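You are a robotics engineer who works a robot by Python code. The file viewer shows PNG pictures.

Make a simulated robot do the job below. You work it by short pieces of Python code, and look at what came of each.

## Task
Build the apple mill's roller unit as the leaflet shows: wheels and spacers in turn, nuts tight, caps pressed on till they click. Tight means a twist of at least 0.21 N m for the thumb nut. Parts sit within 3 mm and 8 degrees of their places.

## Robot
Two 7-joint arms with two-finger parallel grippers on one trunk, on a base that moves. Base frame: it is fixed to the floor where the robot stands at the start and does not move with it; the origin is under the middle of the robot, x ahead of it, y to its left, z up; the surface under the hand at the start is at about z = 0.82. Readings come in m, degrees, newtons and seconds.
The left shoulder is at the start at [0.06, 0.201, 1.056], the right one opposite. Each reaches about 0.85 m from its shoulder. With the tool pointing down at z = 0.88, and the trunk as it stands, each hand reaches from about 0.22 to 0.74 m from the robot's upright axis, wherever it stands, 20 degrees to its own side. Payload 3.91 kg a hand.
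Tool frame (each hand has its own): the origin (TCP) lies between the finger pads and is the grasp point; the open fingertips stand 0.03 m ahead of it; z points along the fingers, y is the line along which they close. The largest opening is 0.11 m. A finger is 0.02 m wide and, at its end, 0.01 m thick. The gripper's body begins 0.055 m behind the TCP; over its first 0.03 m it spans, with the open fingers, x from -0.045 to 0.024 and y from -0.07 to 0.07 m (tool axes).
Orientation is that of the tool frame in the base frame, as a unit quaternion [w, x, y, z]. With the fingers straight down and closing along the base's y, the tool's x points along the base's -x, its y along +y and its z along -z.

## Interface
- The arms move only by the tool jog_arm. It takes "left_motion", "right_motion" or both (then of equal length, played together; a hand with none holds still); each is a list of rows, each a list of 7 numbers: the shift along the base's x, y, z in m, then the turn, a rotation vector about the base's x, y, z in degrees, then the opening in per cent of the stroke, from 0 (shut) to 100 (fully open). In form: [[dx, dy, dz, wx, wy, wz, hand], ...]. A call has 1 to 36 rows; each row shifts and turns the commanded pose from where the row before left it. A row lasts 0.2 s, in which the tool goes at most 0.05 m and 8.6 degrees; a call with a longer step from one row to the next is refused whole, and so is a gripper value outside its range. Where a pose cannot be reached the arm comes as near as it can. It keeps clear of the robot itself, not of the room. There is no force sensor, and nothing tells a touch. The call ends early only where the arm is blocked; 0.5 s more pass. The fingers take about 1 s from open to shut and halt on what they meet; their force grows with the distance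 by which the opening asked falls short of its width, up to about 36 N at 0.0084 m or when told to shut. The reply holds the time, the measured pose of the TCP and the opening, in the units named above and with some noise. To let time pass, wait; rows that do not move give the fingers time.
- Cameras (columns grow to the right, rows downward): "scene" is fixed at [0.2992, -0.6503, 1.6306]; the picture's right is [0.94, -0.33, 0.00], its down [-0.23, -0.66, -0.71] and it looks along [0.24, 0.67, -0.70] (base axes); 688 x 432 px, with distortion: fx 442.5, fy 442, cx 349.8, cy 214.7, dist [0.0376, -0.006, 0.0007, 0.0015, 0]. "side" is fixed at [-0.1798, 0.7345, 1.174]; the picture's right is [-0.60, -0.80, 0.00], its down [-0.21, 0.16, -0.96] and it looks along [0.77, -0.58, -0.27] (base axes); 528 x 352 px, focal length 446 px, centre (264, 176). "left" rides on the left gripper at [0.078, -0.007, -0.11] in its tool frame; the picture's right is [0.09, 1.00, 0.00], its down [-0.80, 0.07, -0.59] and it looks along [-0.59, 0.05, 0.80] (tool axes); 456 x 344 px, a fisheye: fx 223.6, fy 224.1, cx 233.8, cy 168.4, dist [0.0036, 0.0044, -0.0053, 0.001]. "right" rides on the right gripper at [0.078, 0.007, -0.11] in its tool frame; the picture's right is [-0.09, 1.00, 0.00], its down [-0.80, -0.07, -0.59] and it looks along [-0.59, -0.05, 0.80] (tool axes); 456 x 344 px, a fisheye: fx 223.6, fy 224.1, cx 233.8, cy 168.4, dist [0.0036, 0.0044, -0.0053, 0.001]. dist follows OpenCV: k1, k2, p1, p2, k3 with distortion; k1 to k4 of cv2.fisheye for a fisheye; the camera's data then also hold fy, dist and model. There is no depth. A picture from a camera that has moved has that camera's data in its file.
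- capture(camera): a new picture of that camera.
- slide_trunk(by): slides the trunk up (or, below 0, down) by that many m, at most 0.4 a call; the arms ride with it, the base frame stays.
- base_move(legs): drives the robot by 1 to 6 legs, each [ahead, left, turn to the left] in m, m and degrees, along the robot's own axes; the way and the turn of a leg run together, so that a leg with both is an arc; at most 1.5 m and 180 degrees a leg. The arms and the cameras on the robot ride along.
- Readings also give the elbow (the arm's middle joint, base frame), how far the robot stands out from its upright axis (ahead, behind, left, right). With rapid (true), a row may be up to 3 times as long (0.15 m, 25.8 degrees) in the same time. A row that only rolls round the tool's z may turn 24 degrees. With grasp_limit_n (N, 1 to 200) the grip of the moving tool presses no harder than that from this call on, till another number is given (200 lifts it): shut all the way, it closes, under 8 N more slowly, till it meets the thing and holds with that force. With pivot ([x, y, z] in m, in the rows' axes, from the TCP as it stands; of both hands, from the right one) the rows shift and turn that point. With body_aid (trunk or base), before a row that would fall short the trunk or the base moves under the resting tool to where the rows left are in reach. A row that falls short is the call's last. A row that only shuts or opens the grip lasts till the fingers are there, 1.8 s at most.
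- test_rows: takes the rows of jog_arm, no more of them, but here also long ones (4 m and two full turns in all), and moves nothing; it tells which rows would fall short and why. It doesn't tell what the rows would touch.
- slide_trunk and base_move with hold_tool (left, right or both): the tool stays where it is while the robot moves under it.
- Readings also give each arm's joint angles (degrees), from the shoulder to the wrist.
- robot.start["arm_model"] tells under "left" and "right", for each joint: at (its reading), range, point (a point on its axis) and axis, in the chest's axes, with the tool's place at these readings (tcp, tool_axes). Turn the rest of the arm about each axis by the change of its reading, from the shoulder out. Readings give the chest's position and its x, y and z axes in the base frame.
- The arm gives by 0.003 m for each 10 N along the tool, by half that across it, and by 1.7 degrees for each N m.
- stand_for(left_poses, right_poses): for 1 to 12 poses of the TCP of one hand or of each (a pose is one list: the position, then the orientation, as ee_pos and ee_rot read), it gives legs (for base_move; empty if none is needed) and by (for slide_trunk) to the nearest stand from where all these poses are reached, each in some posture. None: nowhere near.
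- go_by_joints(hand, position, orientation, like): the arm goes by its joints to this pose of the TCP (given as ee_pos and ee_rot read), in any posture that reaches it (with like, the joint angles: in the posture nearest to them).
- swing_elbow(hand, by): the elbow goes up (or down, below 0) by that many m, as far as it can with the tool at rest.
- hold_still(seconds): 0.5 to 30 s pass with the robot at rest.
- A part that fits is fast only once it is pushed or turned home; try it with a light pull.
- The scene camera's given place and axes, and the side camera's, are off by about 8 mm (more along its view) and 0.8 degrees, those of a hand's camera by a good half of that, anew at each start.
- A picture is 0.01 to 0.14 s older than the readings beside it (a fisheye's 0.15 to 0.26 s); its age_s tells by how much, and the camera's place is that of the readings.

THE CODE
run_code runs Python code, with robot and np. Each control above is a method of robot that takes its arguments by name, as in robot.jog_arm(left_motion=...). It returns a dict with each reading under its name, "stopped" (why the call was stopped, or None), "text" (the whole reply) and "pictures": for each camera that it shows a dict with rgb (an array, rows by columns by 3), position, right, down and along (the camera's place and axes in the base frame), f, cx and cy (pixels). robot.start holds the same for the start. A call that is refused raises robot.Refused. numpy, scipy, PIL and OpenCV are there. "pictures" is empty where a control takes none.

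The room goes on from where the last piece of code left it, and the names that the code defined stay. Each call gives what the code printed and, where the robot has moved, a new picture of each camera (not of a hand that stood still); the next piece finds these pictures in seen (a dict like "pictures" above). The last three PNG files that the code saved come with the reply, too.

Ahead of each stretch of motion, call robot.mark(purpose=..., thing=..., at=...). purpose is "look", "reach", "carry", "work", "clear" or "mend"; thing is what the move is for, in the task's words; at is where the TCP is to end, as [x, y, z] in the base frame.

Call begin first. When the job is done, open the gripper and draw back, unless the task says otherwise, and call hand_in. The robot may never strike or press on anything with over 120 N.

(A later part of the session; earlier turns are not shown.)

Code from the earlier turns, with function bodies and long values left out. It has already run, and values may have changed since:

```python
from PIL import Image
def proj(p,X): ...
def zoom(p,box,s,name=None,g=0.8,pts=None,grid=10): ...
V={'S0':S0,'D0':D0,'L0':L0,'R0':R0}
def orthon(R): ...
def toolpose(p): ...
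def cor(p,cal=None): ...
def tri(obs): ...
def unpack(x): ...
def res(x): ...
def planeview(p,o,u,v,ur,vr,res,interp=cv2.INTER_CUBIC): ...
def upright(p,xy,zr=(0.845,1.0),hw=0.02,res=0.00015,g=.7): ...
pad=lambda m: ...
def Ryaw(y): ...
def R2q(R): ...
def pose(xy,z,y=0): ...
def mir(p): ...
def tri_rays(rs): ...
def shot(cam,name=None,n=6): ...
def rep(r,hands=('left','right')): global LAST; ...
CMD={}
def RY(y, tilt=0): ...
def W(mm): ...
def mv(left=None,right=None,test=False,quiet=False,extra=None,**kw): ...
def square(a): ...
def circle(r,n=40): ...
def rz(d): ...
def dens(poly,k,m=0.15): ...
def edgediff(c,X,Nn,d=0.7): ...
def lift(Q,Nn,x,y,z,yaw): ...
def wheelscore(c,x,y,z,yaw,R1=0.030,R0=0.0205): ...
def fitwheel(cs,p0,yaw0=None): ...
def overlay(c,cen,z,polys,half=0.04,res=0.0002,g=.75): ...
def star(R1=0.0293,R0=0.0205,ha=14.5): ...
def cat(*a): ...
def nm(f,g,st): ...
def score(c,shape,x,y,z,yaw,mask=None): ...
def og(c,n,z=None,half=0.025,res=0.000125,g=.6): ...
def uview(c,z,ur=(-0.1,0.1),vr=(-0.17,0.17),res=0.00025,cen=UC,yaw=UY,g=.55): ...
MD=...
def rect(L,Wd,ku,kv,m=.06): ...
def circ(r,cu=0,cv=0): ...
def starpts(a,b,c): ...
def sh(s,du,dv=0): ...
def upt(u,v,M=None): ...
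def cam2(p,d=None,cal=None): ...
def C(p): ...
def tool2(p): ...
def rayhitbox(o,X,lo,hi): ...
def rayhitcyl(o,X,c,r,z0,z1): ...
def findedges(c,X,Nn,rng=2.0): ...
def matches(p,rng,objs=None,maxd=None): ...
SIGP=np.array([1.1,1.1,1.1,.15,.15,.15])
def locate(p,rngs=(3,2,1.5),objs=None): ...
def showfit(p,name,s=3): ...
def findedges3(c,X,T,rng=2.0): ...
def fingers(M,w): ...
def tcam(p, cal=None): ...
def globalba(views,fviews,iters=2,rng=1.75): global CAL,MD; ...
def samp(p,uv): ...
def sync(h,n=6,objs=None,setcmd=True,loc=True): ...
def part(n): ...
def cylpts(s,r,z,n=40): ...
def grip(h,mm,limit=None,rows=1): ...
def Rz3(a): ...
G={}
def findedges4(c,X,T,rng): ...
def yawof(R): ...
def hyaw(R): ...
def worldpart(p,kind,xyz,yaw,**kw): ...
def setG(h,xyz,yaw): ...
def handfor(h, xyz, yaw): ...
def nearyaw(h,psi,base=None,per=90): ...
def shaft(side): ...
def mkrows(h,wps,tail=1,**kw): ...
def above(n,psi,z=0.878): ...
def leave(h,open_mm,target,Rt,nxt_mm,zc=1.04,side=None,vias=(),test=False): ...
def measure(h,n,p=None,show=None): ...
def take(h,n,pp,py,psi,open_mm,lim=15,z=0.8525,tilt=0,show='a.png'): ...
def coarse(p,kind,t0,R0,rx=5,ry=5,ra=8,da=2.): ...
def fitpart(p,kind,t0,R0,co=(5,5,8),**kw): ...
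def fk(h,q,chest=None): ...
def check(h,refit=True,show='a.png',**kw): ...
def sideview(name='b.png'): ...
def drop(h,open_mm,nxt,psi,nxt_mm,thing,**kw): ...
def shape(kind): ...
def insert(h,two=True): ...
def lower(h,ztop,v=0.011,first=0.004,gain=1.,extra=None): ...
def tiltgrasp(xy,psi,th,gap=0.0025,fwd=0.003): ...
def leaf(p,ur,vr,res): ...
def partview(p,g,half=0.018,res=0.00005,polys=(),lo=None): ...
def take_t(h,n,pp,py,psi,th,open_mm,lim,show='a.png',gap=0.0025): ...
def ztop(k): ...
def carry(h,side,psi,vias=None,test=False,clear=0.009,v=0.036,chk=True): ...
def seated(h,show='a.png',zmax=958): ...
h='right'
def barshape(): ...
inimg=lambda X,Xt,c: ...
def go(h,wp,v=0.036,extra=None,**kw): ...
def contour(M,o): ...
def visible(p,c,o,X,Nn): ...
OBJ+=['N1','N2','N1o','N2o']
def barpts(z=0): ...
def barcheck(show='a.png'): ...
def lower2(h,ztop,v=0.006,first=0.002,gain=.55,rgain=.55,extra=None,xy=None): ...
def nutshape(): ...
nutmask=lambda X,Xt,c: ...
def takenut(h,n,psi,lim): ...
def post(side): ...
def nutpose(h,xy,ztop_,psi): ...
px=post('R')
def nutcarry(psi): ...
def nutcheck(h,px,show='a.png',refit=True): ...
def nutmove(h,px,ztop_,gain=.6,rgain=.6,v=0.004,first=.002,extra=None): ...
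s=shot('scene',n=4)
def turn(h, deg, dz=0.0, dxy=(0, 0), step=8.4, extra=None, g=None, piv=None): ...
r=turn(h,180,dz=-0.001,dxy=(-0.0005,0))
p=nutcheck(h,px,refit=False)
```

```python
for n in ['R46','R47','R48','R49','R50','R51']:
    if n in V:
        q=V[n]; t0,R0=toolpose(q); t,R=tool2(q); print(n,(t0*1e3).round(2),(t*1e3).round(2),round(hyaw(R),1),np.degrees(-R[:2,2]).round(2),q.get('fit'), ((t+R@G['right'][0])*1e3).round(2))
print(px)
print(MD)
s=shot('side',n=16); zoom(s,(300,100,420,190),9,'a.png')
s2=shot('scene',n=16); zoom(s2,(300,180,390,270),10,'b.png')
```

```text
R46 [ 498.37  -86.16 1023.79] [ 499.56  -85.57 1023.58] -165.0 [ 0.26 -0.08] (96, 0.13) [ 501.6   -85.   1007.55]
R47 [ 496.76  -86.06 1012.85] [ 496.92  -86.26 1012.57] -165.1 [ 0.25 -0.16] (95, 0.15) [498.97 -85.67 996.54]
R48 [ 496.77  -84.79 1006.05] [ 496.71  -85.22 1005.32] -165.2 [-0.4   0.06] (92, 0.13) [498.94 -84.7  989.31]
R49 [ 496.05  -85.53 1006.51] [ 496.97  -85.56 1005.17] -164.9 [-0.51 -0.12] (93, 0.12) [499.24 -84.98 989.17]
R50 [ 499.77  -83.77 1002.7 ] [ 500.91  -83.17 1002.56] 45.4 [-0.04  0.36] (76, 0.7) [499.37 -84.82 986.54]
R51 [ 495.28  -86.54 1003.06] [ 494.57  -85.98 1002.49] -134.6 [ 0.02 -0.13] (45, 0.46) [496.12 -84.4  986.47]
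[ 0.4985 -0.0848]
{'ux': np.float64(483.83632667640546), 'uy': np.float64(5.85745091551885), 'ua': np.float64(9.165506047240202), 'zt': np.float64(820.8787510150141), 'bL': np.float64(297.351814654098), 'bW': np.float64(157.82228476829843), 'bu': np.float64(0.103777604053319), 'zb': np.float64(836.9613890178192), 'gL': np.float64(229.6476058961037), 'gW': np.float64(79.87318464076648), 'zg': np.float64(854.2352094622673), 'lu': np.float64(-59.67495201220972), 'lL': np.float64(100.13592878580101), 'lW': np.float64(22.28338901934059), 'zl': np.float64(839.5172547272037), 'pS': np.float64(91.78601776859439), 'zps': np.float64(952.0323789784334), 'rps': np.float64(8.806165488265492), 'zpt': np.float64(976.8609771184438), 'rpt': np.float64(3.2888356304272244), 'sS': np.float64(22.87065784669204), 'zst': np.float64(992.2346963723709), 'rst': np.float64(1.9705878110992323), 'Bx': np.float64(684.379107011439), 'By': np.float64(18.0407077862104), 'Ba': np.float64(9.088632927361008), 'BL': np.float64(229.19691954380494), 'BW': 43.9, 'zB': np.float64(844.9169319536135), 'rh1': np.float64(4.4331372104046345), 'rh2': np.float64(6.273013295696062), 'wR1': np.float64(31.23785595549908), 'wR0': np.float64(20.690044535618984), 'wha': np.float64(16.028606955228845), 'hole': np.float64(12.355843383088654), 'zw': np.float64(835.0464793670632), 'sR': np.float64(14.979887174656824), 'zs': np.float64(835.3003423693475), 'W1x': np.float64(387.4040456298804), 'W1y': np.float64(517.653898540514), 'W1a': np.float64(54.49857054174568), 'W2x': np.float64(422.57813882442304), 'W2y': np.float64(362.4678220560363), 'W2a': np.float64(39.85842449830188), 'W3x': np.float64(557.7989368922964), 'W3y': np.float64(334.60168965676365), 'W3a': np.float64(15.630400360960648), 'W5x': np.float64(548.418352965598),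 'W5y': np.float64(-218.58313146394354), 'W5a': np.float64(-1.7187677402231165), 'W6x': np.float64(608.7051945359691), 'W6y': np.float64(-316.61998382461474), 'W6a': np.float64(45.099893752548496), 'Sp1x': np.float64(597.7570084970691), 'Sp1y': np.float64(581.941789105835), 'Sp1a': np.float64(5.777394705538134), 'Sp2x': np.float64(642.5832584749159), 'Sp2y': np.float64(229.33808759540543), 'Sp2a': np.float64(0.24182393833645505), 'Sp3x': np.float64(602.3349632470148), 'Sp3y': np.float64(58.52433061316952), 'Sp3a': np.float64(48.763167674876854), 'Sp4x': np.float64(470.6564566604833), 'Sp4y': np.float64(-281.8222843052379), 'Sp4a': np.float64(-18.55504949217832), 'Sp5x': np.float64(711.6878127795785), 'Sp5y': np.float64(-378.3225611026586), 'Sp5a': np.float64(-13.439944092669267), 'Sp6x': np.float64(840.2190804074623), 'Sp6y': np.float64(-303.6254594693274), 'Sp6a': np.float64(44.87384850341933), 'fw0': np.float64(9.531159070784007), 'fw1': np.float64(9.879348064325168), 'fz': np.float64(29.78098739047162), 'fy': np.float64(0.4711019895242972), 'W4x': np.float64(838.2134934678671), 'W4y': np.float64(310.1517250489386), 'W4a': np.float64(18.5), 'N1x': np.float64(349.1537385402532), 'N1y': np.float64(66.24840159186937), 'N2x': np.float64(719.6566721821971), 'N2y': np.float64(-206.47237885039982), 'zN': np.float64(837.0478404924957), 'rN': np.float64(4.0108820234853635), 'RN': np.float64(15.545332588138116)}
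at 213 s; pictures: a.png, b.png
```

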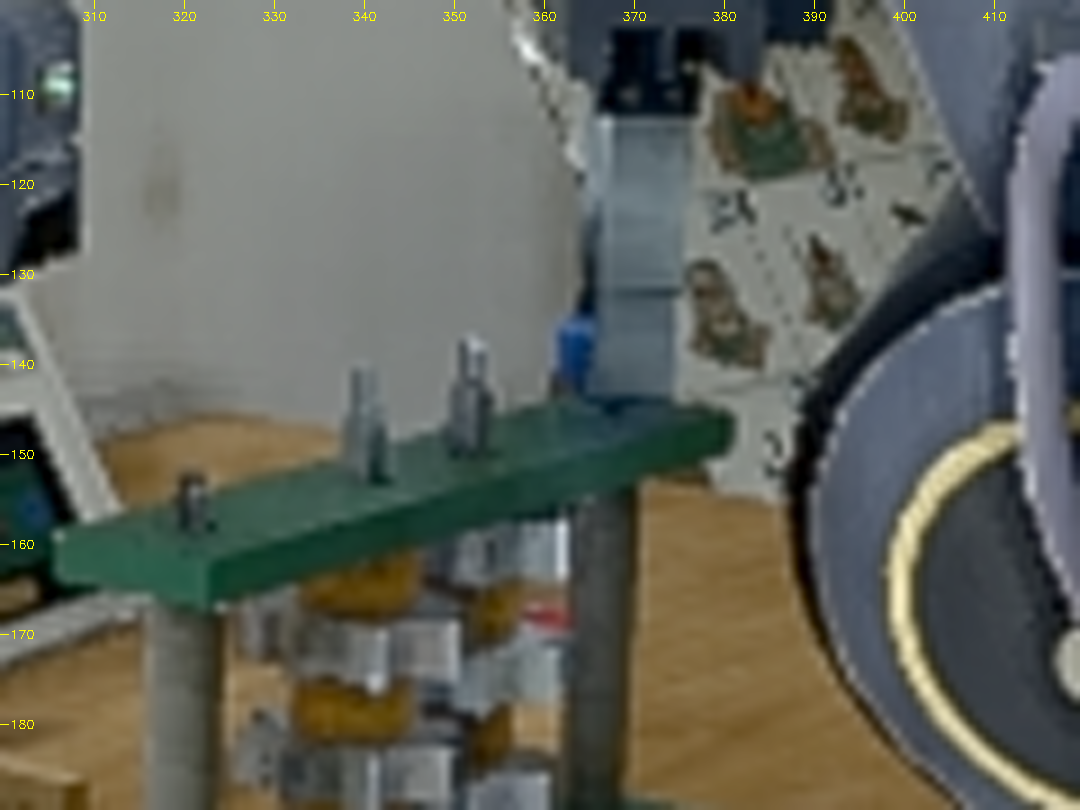

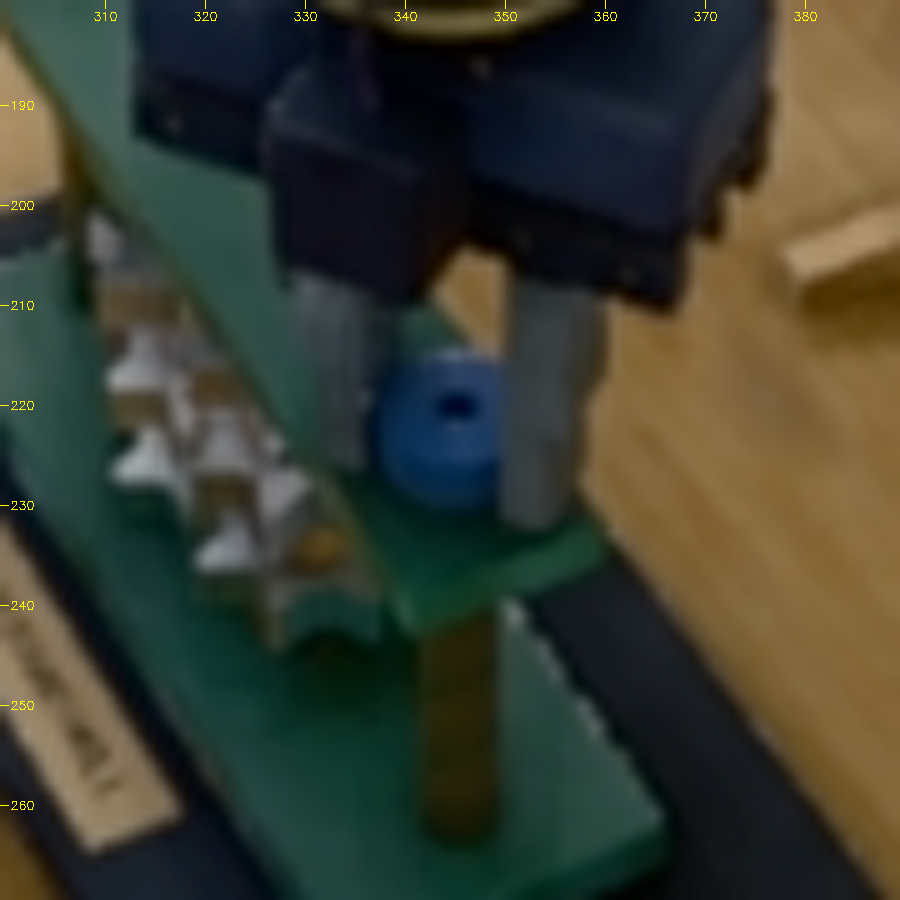

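```python
print([ (k,V[k]['cam']) for k in V if V[k].get('cam') in('scene','side')])
showfit(V['R51'],'a.png'); showfit(V['R50'],'b.png')
print(OBJ)
for n in ['R49','R50','R51']:
    q=V[n]
    for o,i,e,nn,w in matches(q,3):
        r=((proj(C(q),contour(MD,o)[0][i])-e)*nn).sum(1); print(n,o,len(r),np.median(r).round(2),np.median(abs(r)).round(2))
```

```text
[('S0', 'scene'), ('D0', 'side'), ('S1', 'scene'), ('D1', 'side'), ('Dlast', 'side')]
['bt', 'bb', 'gt', 'lab', 'psL', 'psR', 'ptL', 'ptR', 'stL', 'stR', 'Bt', 'Bh', 'W1', 'W2', 'W3', 'W5', 'W6', 'Sp1', 'Sp2', 'Sp3', 'Sp4', 'Sp5', 'Sp6', 'W4', 'N1', 'N2', 'N1o', 'N2o']
R49 bt 39 0.0 0.12
R49 gt 28 0.56 0.81
R49 ptL 8 -0.06 0.12
R49 stL 8 0.0 0.0
R49 stR 8 0.12 0.12
R49 N1o 3 0.25 0.25
R50 bt 33 0.25 0.87
R50 gt 29 0.5 1.25
R50 lab 25 0.0 0.87
R50 N1 8 -0.5 0.81
R50 N1o 7 0.62 1.62
R51 bt 14 0.19 1.12
R51 gt 17 0.12 1.0
R51 stL 8 0.44 0.44
R51 stR 9 -1.87 2.0
R51 N1 6 0.25 0.31
R51 N1o 5 -1.0 1.0
at 213 s; pictures: a.png, b.png
```

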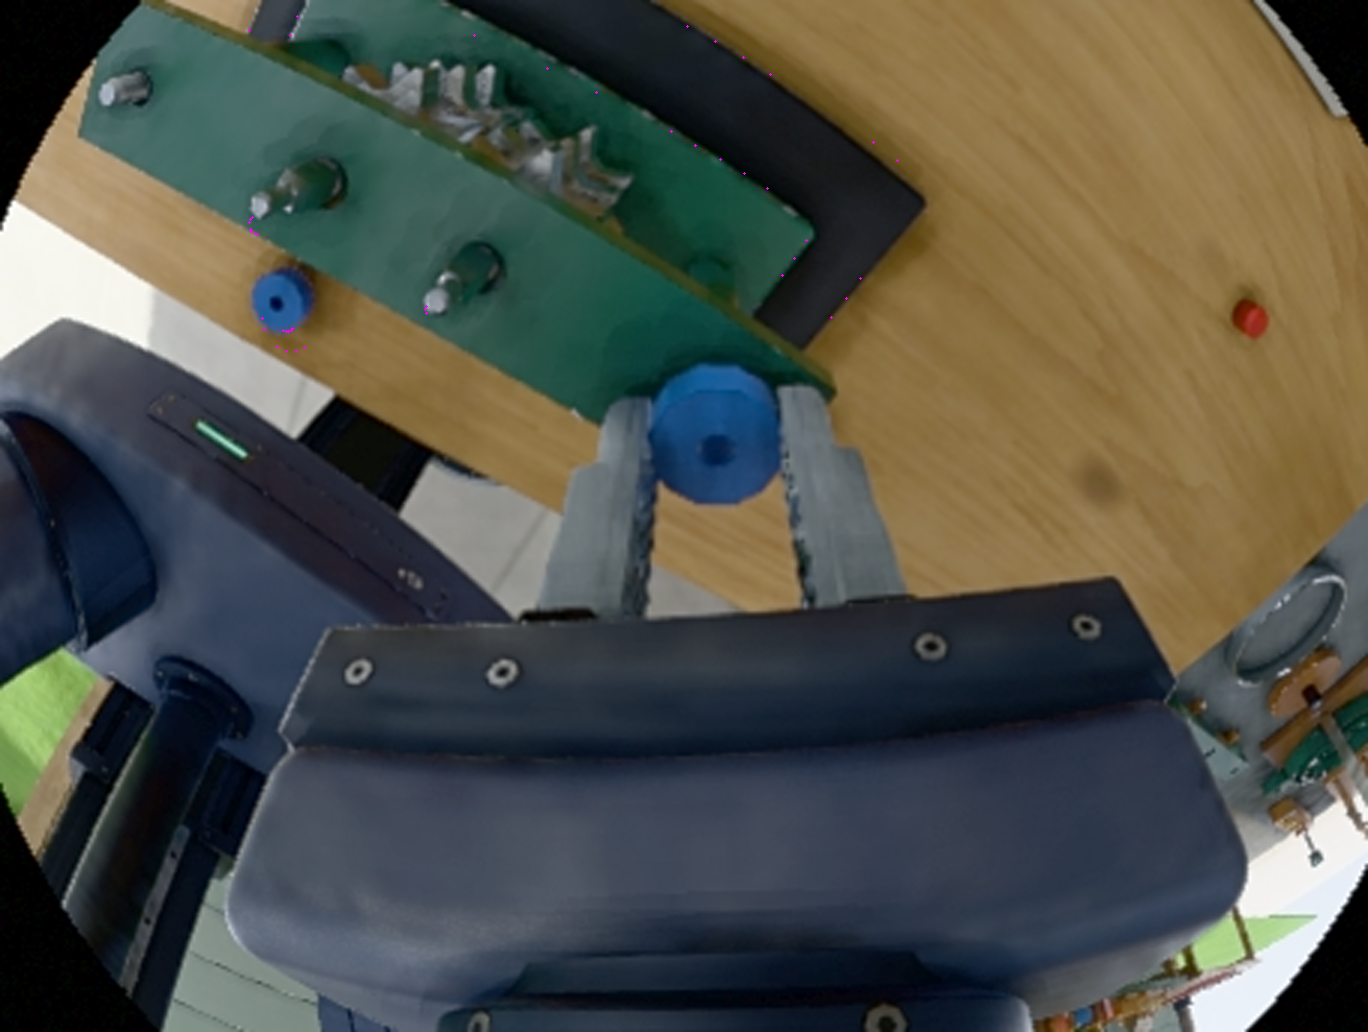

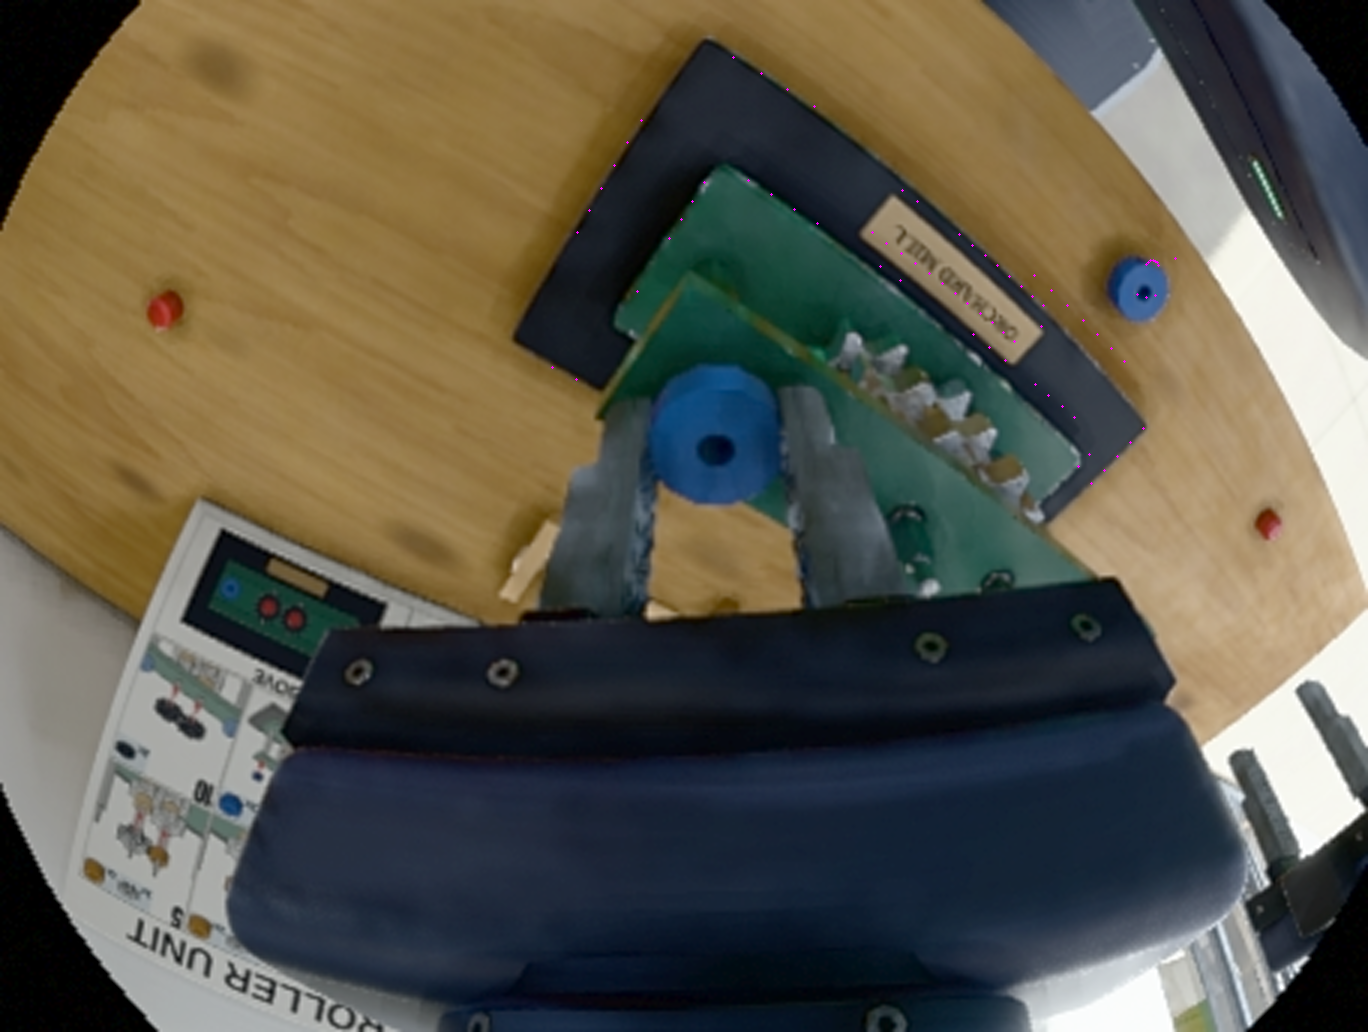

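```python
r=robot.hold_still(seconds=0.5); rep(r,('right',))
p=nutcheck(h,px,refit=False); showfit(p,'b.png')
```

```text
t 213.6 stopped None
  right [0.4959, -0.0866, 1.0033] [0.001, 0.923, 0.385, 0.0] w 0.0289 j [-52.3, 30.9, -37.3, 103.5, -1.0, 57.5, 153.4]
R52 fit (67, 0.31) dp [ 1.82  0.19 -0.89  0.11 -0.05 -0.07] true-cmd [ 2.5  -0.36 -0.32] [-0.04 -0.02 -0.22] read-true [-1.2 -0.3  1.1]
  part fit d [-0.62 -0.24  0.28  0.01  0.01  0.  ] n 40 med 0.23 in tool [ 1.77  0.54 15.74]
  nut-post [  0.25  -0.68 986.43] psi -134.79 tilt [-0.   -0.09]
at 214 s; pictures: scene, side, a.png, b.png
```

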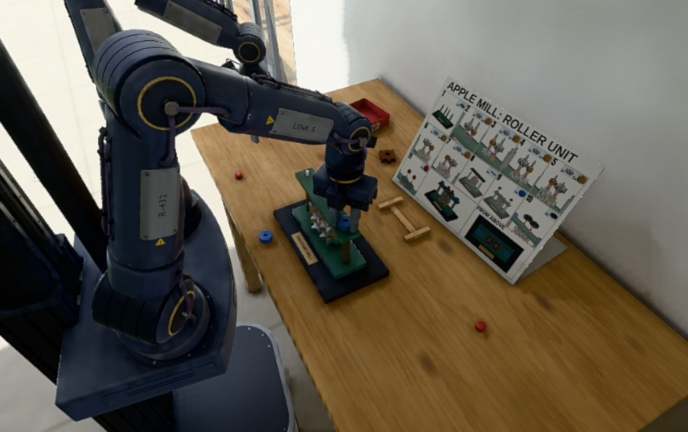

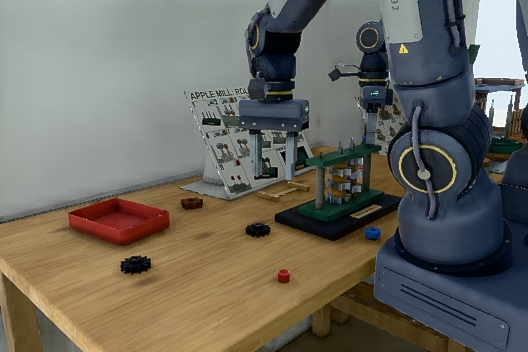

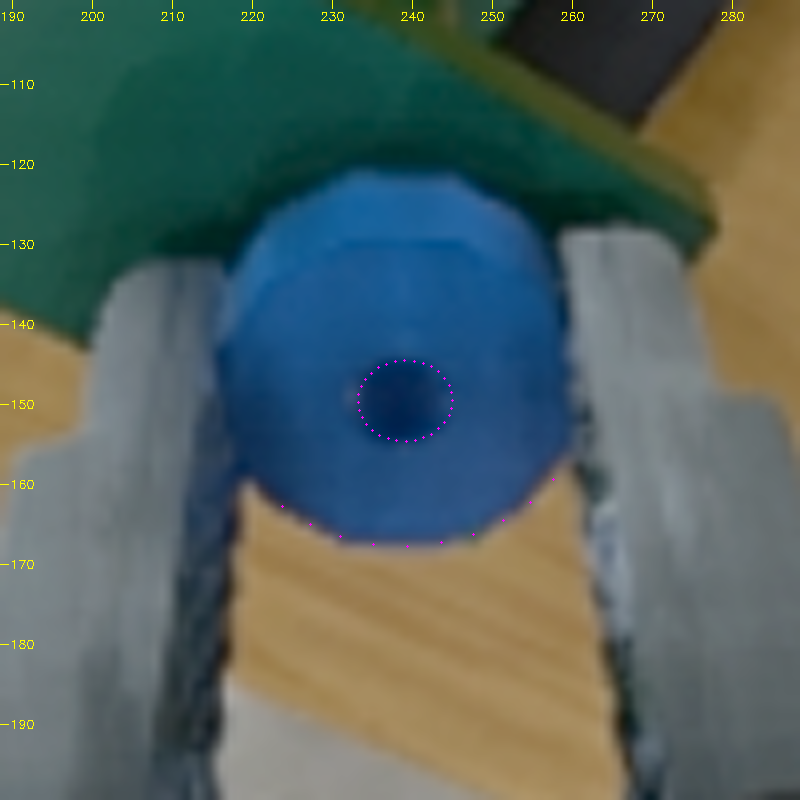

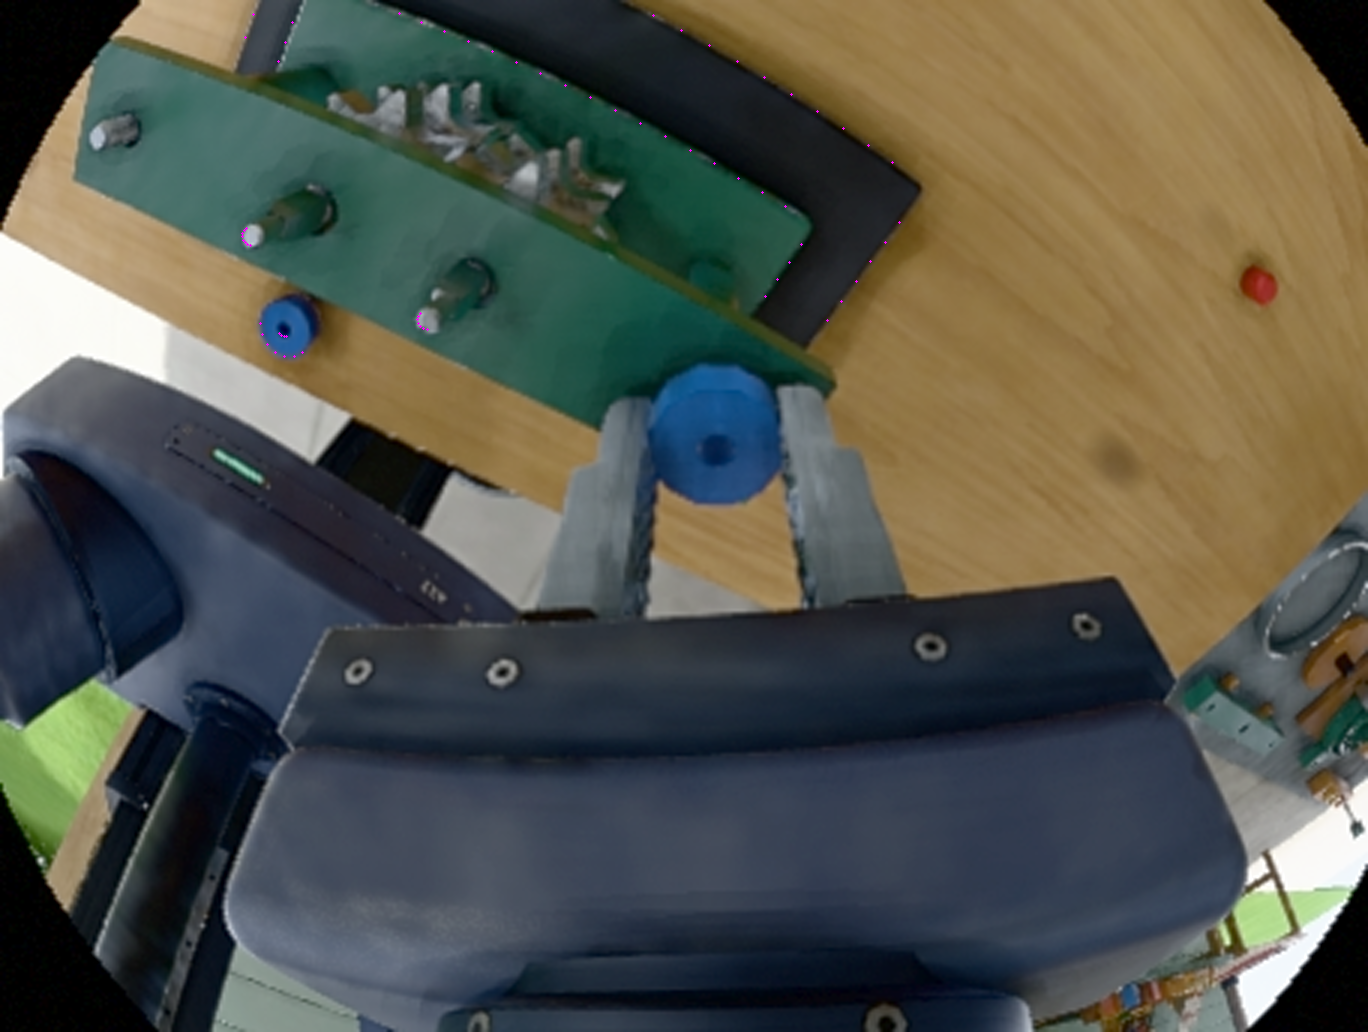

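```python
def rollrows(h,deg,g,R=None,step=23.9):
    # deg>0 clockwise from above = + about the tool's z
    R=CMD[h][1] if R is None else R
    n=int(np.ceil(abs(deg)/step)); return [[0,0,0]+list(R[:,2]*deg/n)+[g] for i in range(n)]
def unwind(h,deg,shift,open_mm=46,test=False):
    t,R,_=CMD[h]; g=W(open_mm)
    rows=[[0,0,0,0,0,0,g],list(shift)+[0,0,0,g]]+rollrows(h,-deg,g)+[[0,0,0,0,0,0,g]]*2
    rows=[[float(x) for x in r] for r in rows]
    if test: print(robot.test_rows(**{h+'_motion':rows})['text']); return
    r=robot.jog_arm(**{h+'_motion':rows}); CMD[h]=[t+np.array(shift),R@Rz3(-deg),g]; rep(r,(h,)); return r
t,R,_=CMD[h]; sh=np.r_[px-t[:2],0.003]; print(sh)
unwind(h,330,sh,test=True)
```

```text
[0.0014 0.0016 0.003 ]
every row is in reach
at 214 s; pictures: scene, side
```

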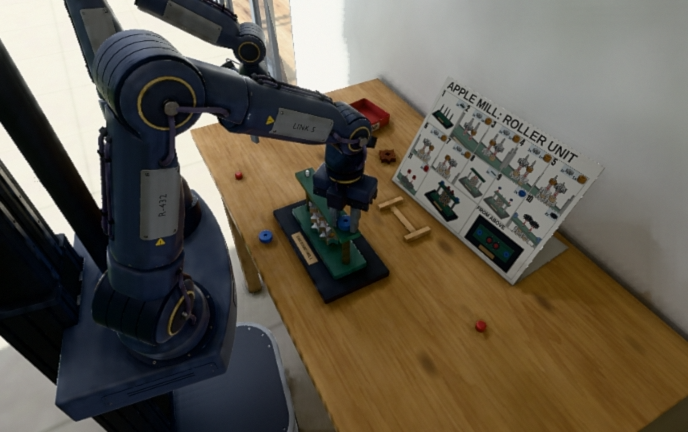

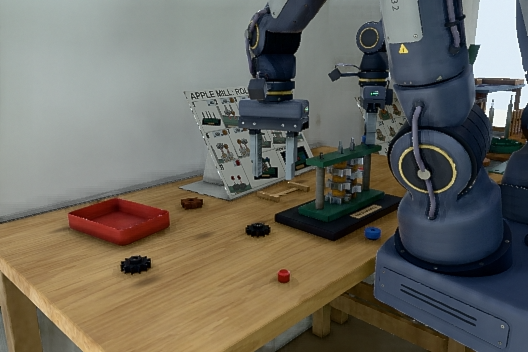

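```python
robot.mark(purpose='work',thing='thumb nut on the right post (wind the wrist back for the next stroke)',at=[0.4985,-0.0848,1.002])
r=unwind(h,330,sh)
p=sync(h,n=8)
pp,yw=worldpart(p,'N',np.r_[px,0.9865],0,co=None,rngs=(3,2,1.25),sig=(1,1,2,.05,.05,.1),mask=nutmask,show='a.png',half=.03); print(pp*1e3, (pp[:2]-px)*1e3, CMD[h][0], hyaw(CMD[h][1]))
```

```text
t 217.7 stopped None
  right [0.4985, -0.0848, 1.0017] [0.0, 0.991, 0.132, 0.0] w 0.046 j [0.3, 30.1, 32.4, 103.2, -36.2, 66.8, -145.8]
Traceback (most recent call last):
  File "code17", line 111, in locate
    ms=matches(p,rng,objs)
  File "code17", line 100, in matches
    X,Nn=contour(MD,o); ok=visible(p,c,o,X,Nn); dist=np.linalg.norm(X-c['position'],axis=1)
         ~~~~~~~^^^^^^
  File "code70", line 11, in contour
    return _contour(M,o)
  File "code17", line 23, in contour
    if o=='bt': s=lift(*sh(rect(M['bL'],M['bW'],12,22),M['bu']),*U,M['zb'],M['ua'])
                        ~~^^^^^^^^^^^^^^^^^^^^^^^^^^^^^^^^^^^^^
TypeError: 'numpy.ndarray' object is not callable
at 218 s; pictures: scene, right, side
```

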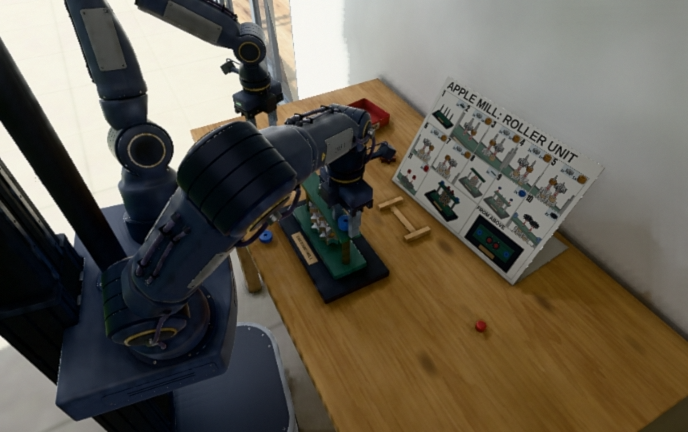

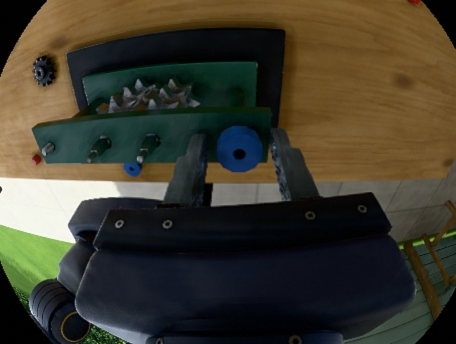

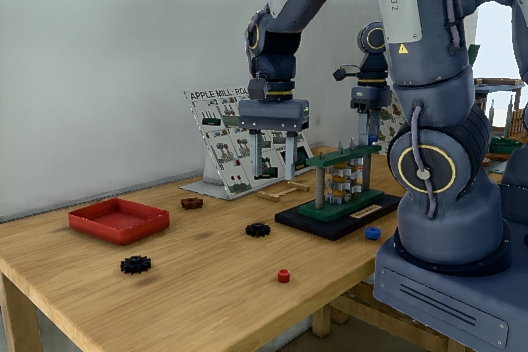

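```python
import linecache,re
def sh(s,du,dv=0): return s[0]+[du,dv],s[1]
p=sync(h,n=8)
pp,yw=worldpart(p,'N',np.r_[px,0.9865],0,co=None,rngs=(3,2,1.25),sig=(1,1,2,.05,.05,.1),mask=nutmask,show='a.png',half=.03); print(pp*1e3, (pp[:2]-px)*1e3, CMD[h][0], hyaw(CMD[h][1]))
```

```text
R54 fit (91, 0.23) dp [ 1.25  0.38  0.01  0.   -0.   -0.57] true-cmd [ 0.82  0.11 -4.81] [-0.18  0.17 -0.76] read-true [-0.8 -0.2  1.3]
  part fit d [ 0.84 -0.12  0.53 -0.    0.    0.  ] n 48 med 0.13 in tool [ 0.    0.22 13.33]
[499.295  -84.8798 987.0273] [ 0.8383 -0.1231] [ 0.4993 -0.0846  1.0004] -165.5511859834214
at 218 s; pictures: a.png
```

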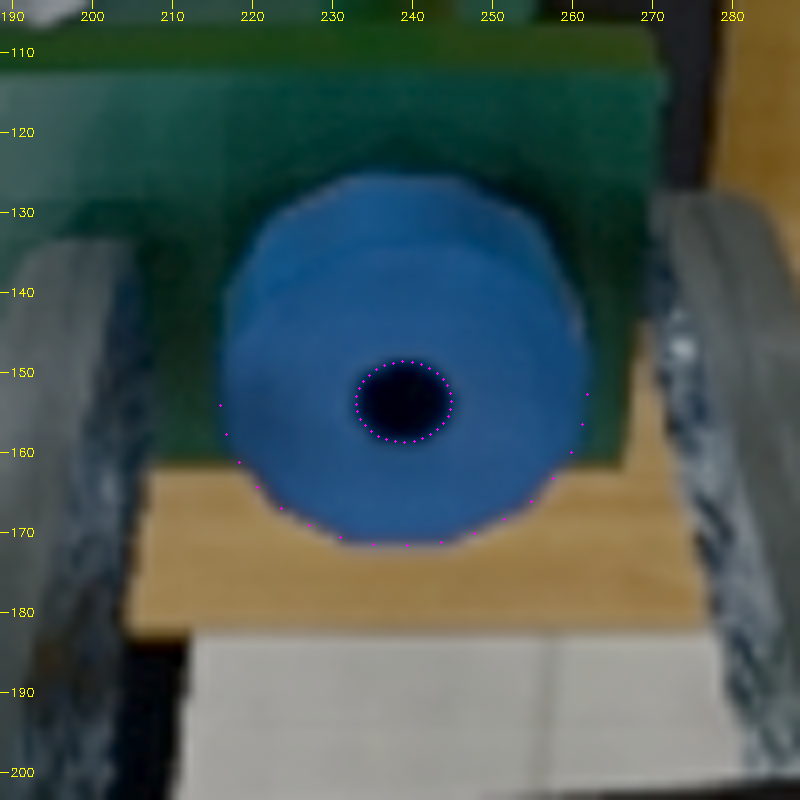

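```python
def stroke(h,deg,dz,lim,step=20.,close=True,dxy=(0,0)):
    t,R,_=CMD[h]; rows=[]
    if close: rows+=[[0,0,0,0,0,0,0]]
    rows+=[[dxy[0],dxy[1],dz]+list(R[:,2]*8)+[0]]+rollrows(h,deg-16,0,step=step)+[[0,0,0]+list(R[:,2]*8)+[0]]+[[0,0,0,0,0,0,0]]*2
    rows=[[float(x) for x in r] for r in rows]
    r=robot.jog_arm(**{h+'_motion':rows},grasp_limit_n=lim); CMD[h]=[t+[dxy[0],dxy[1],dz],R@Rz3(deg),0.]; rep(r,(h,)); return r
def nutsee(h,px,z0,show='a.png',setcmd=False):
    p=sync(h,n=10,setcmd=setcmd)
    pp,yw=worldpart(p,'N',np.r_[px,z0],0,co=None,rngs=(4,3,2,1.25),sig=(1,1,3,.05,.05,.1),mask=nutmask,show=show,half=.03)
    t,R=tool2(p); print('  nut',(pp*1e3).round(2),'-post',((pp[:2]-px)*1e3).round(2),'tcp',(t*1e3).round(2),'psi',round(hyaw(R),2),'cmd psi',round(hyaw(CMD[h][1]),2)); return p,pp
robot.mark(purpose='work',thing='thumb nut on the right post',at=[0.4985,-0.0848,0.998])
r=stroke(h,330,-0.002,14)
p,pp=nutsee(h,px,0.984)
```

```text
t 223.1 stopped None
  right [0.4977, -0.0859, 1.0004] [0.0, 0.924, 0.382, -0.001] w 0.0312 j [-52.2, 31.3, -37.1, 103.4, -0.9, 57.2, 154.0]
R55 fit (65, 0.29) dp [ 0.46 -0.39 -1.22  0.14  0.05  0.05] true-cmd [-0.77 -0.42  1.4 ] [ 0.15 -0.02  0.43] read-true [-0.8 -0.8  0.6]
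  part fit d [ 0.08 -0.22  1.96 -0.    0.    0.  ] n 43 med 0.25 in tool [ 0.1  -0.01 13.8 ]
  nut [498.54 -84.98 985.96] -post [ 0.08 -0.22] tcp [498.51 -85.07 999.76] psi -135.12 cmd psi -135.55
at 223 s; pictures: scene, right, side, a.png
```

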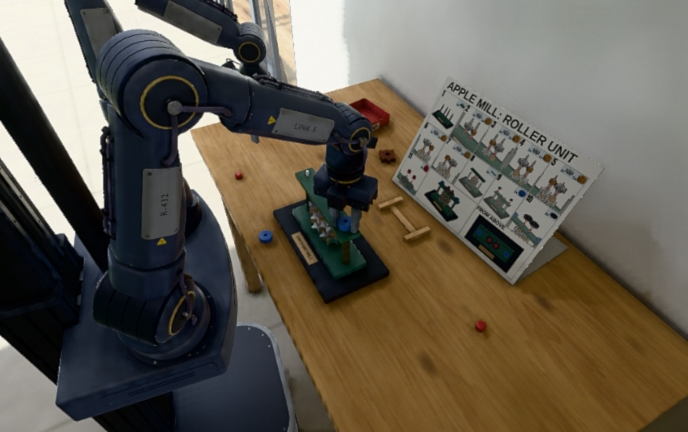

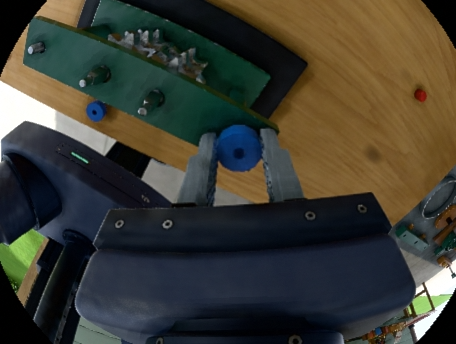

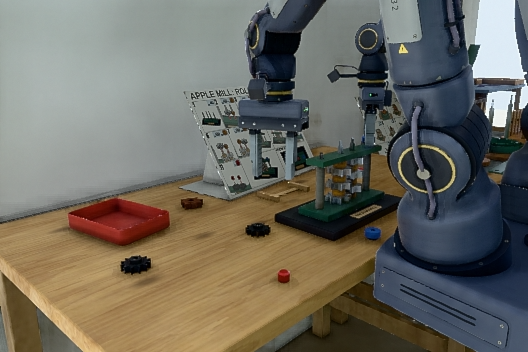

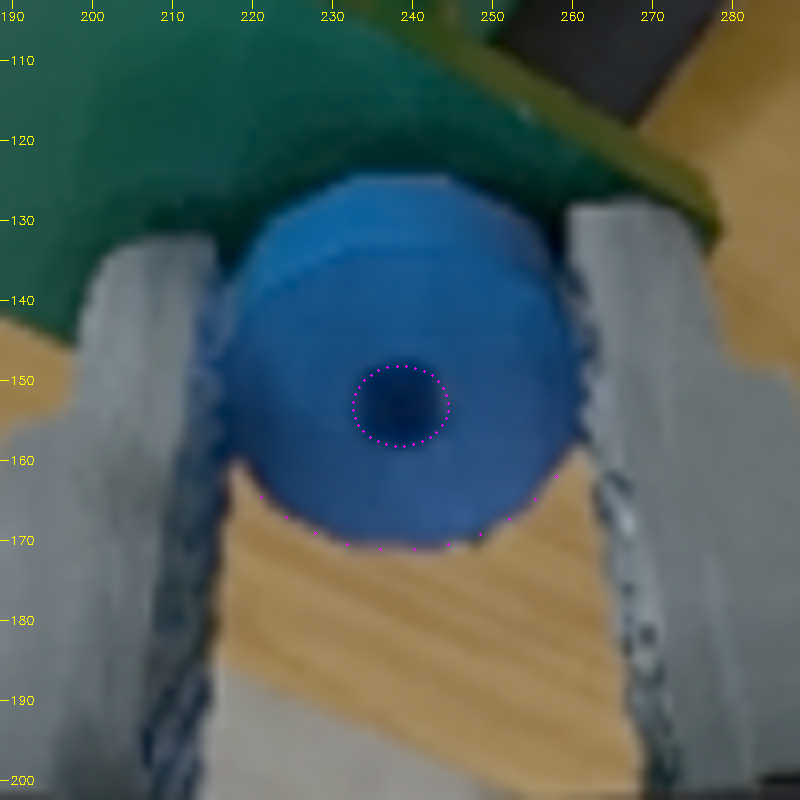

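```python
MD['zBs']=963.7
_contour_prev=contour
def contour(M,o):
    if o=='Bs':
        s=lift(*rect(M['BL'],M['BW'],6,40,m=.03),M['ux'],M['uy'],M['zBs'],M['ua']); return s[0]/1e3,s[1]
    return _contour_prev(M,o)
_visible_prev=visible
def visible(p,c,o,X,Nn):
    ok=_visible_prev(p,c,o,X,Nn)
    if o=='Bs': ok&=((c['position']-X)*Nn).sum(1)<0.0   # silhouette edges only
    return ok
def reloc(p,yaws=(0,),sigyaw=3.,objs=None):
    global SIGP
    S0=SIGP.copy(); SIGP=np.array([2,2,3,.3,.3,sigyaw]); best=None
    try:
        for y in yaws:
            p['dp']=np.array([0,0,0,0,0,y],float); locate(p,rngs=(5,3,2,1.5),objs=objs or ['bt','gt','lab','Bs','ptL','stL','stR','N1o'])
            sc=p['fit'][0]/(p['fit'][1]+.15)
            if best is None or sc>best[0]: best=(sc,p['dp'].copy(),p['fit'])
    finally: SIGP=S0
    p['dp'],p['fit']=best[1:]; return p
for n,ys in (('R46',(0,)),('R47',(0,)),('R48',(0,)),('R49',(0,)),('R50',(2,3.5,5)),('R51',(2,3.5,5)),('R52',(0,)),('R54',(0,-1)),('R55',(0,1))):
    q=reloc(V[n],ys); t,R=tool2(q)
    import io,contextlib
    with contextlib.redirect_stdout(io.StringIO()):
        pp,yw=worldpart(q,'N',t+R@np.array([.001,0,.015]),0,co=(3,3,0),sig=(3,3,3,.05,.05,.1),mask=nutmask)
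    c=C(q)['position']; d=pp-c; k=((px-c[:2])@d[:2])/(d[:2]@d[:2])
    print(n,q['fit'],q['dp'].round(2),'tcp',(t*1e3).round(2),'psi %.2f'%hyaw(R),'nut',(pp*1e3).round(2),'z on axis %.2f'%((c+k*d)[2]*1e3))
showfit(V['R55'],'a.png'); showfit(V['R50'],'b.png')
```

```text
R46 (96, 0.22) [ 1.51  0.81 -0.12  0.1  -0.09 -0.02] tcp [ 499.88  -85.35 1023.68] psi -165.00 nut [ 502.21  -84.81 1008.8 ] z on axis 1002.94
R47 (98, 0.23) [ 0.11 -0.34 -0.24  0.15  0.11 -0.27] tcp [ 496.87  -86.4  1012.61] psi -165.31 nut [498.4  -86.15 996.5 ] z on axis 997.03
R48 (92, 0.23) [-0.06 -0.6  -0.65  0.1   0.56 -0.24] tcp [ 496.7   -85.39 1005.4 ] psi -165.38 nut [499.25 -84.75 989.82] z on axis 988.56
R49 (115, 0.17) [ 1.12  0.01 -1.34  0.16  0.07 -0.01] tcp [ 497.17  -85.51 1005.17] psi -165.00 nut [499.72 -84.92 989.31] z on axis 987.32
R50 (112, 0.13) [ 0.35  1.49  0.03 -0.04  0.12  3.74] tcp [ 500.12  -82.28 1002.73] psi 48.93 nut [497.98 -84.86 989.25] z on axis 988.58
R51 (77, 0.25) [ 2.08  0.46 -1.55 -0.    0.05  3.74] tcp [ 497.36  -86.08 1001.51] psi -130.96 nut [499.47 -84.33 987.27] z on axis 985.65
R52 (84, 0.26) [ 2.47  0.72 -1.19 -0.07  0.16 -0.03] tcp [ 497.72  -85.81 1001.88] psi -134.75 nut [500.3  -84.   988.35] z on axis 985.35
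R54 (88, 0.14) [ 1.28  0.22  0.    0.05  0.02 -0.63] tcp [ 499.3   -84.8  1000.36] psi -165.61 nut [499.67 -84.94 987.54] z on axis 985.77
R55 (87, 0.34) [ 0.33 -0.41 -1.58  0.17 -0.01 -0.21] tcp [498.38 -85.09 999.4 ] psi -135.39 nut [498.43 -85.   985.6 ] z on axis 985.88
at 223 s; pictures: a.png, b.png
```

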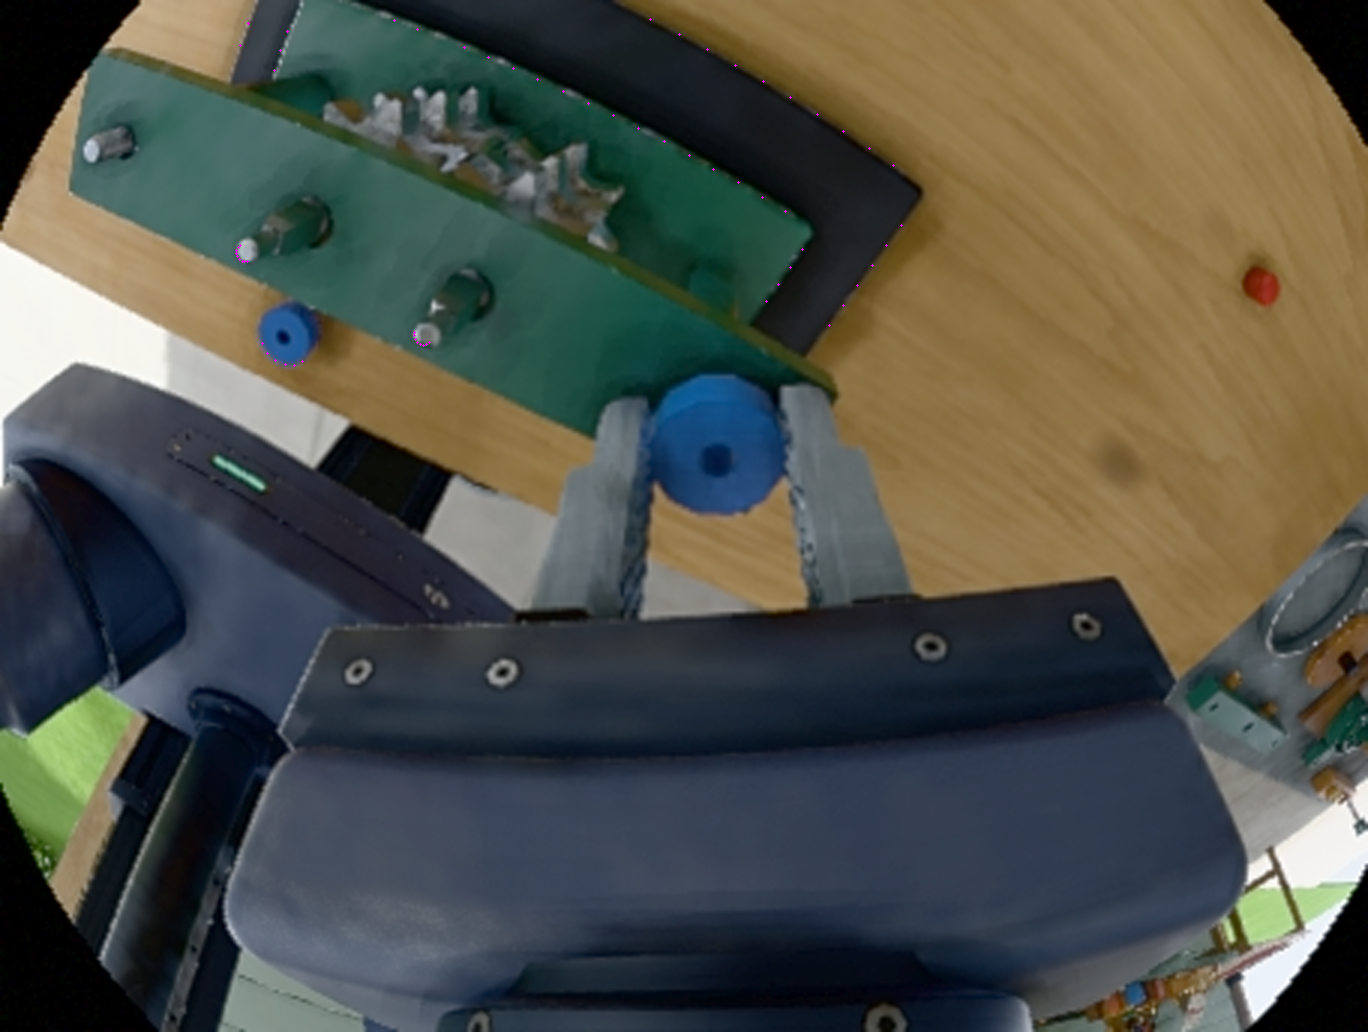

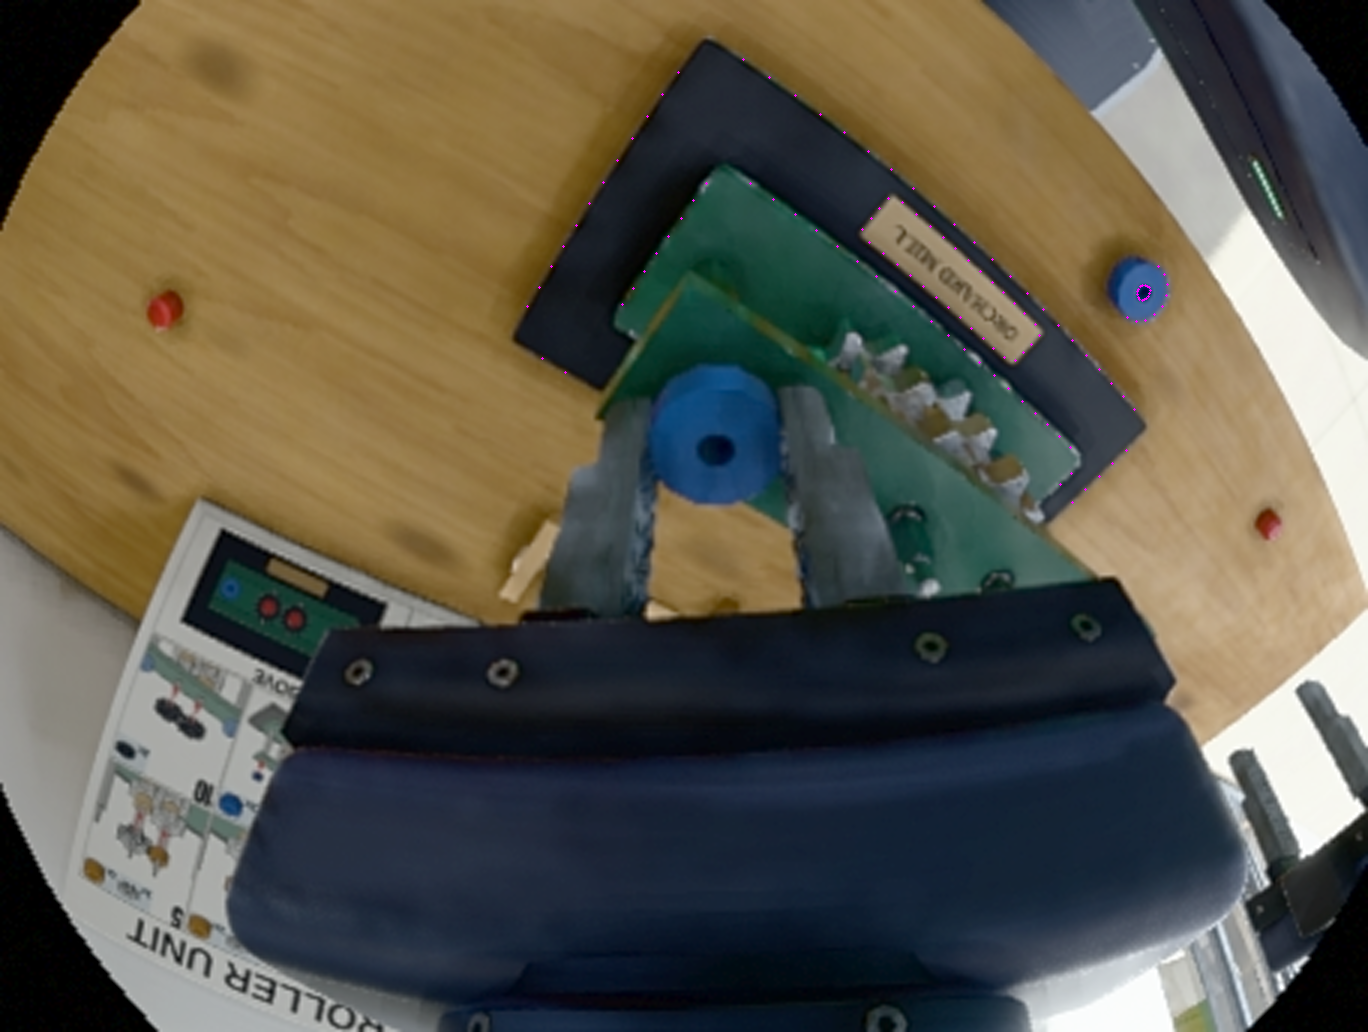

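```python
r=robot.hold_still(seconds=0.5); rep(r,('right',))
p=sync(h,n=16,setcmd=False); reloc(p,sigyaw=.3); t,R=tool2(p); print(p['fit'],p['dp'].round(2),t*1e3,hyaw(R),hyaw(toolpose(p)[1]))
for n in ('R49','R52','R54','R55'): print(n,hyaw(toolpose(V[n])[1]),hyaw(tool2(V[n])[1]))
ims=[]
for q,g in ((V['R52'],G[h]),(p,(np.array([0.0001,0,0.0138]),G[h][1]))):
    ims.append(partview(q,g,half=0.022,res=0.00007))
Image.fromarray(np.hstack(ims)).save('a.png')
```

```text
t 223.6 stopped None
  right [0.4978, -0.0859, 1.0004] [-0.001, 0.924, 0.381, -0.001] w 0.0312 j [-52.2, 31.3, -37.1, 103.4, -0.9, 57.2, 154.0]
R56 fit (65, 0.35) dp [ 0.39 -0.39 -1.17  0.11  0.04  0.04] true-cmd [-0.73 -0.42  1.46] [0.16 0.01 0.38] read-true [-0.7 -0.8  0.6]
(86, 0.38) [ 0.33 -0.34 -1.66  0.09 -0.03 -0.13] [498.4775 -85.0204 999.3233] -135.33698050474385 -135.20422393622755
R49 -164.98901552347954 -165.0005822805966
R52 -134.72255275590578 -134.75396842861386
R54 -164.9828276851163 -165.6112481913176
R55 -135.17311171960486 -135.38650249046893
at 224 s; pictures: scene, side, a.png
```

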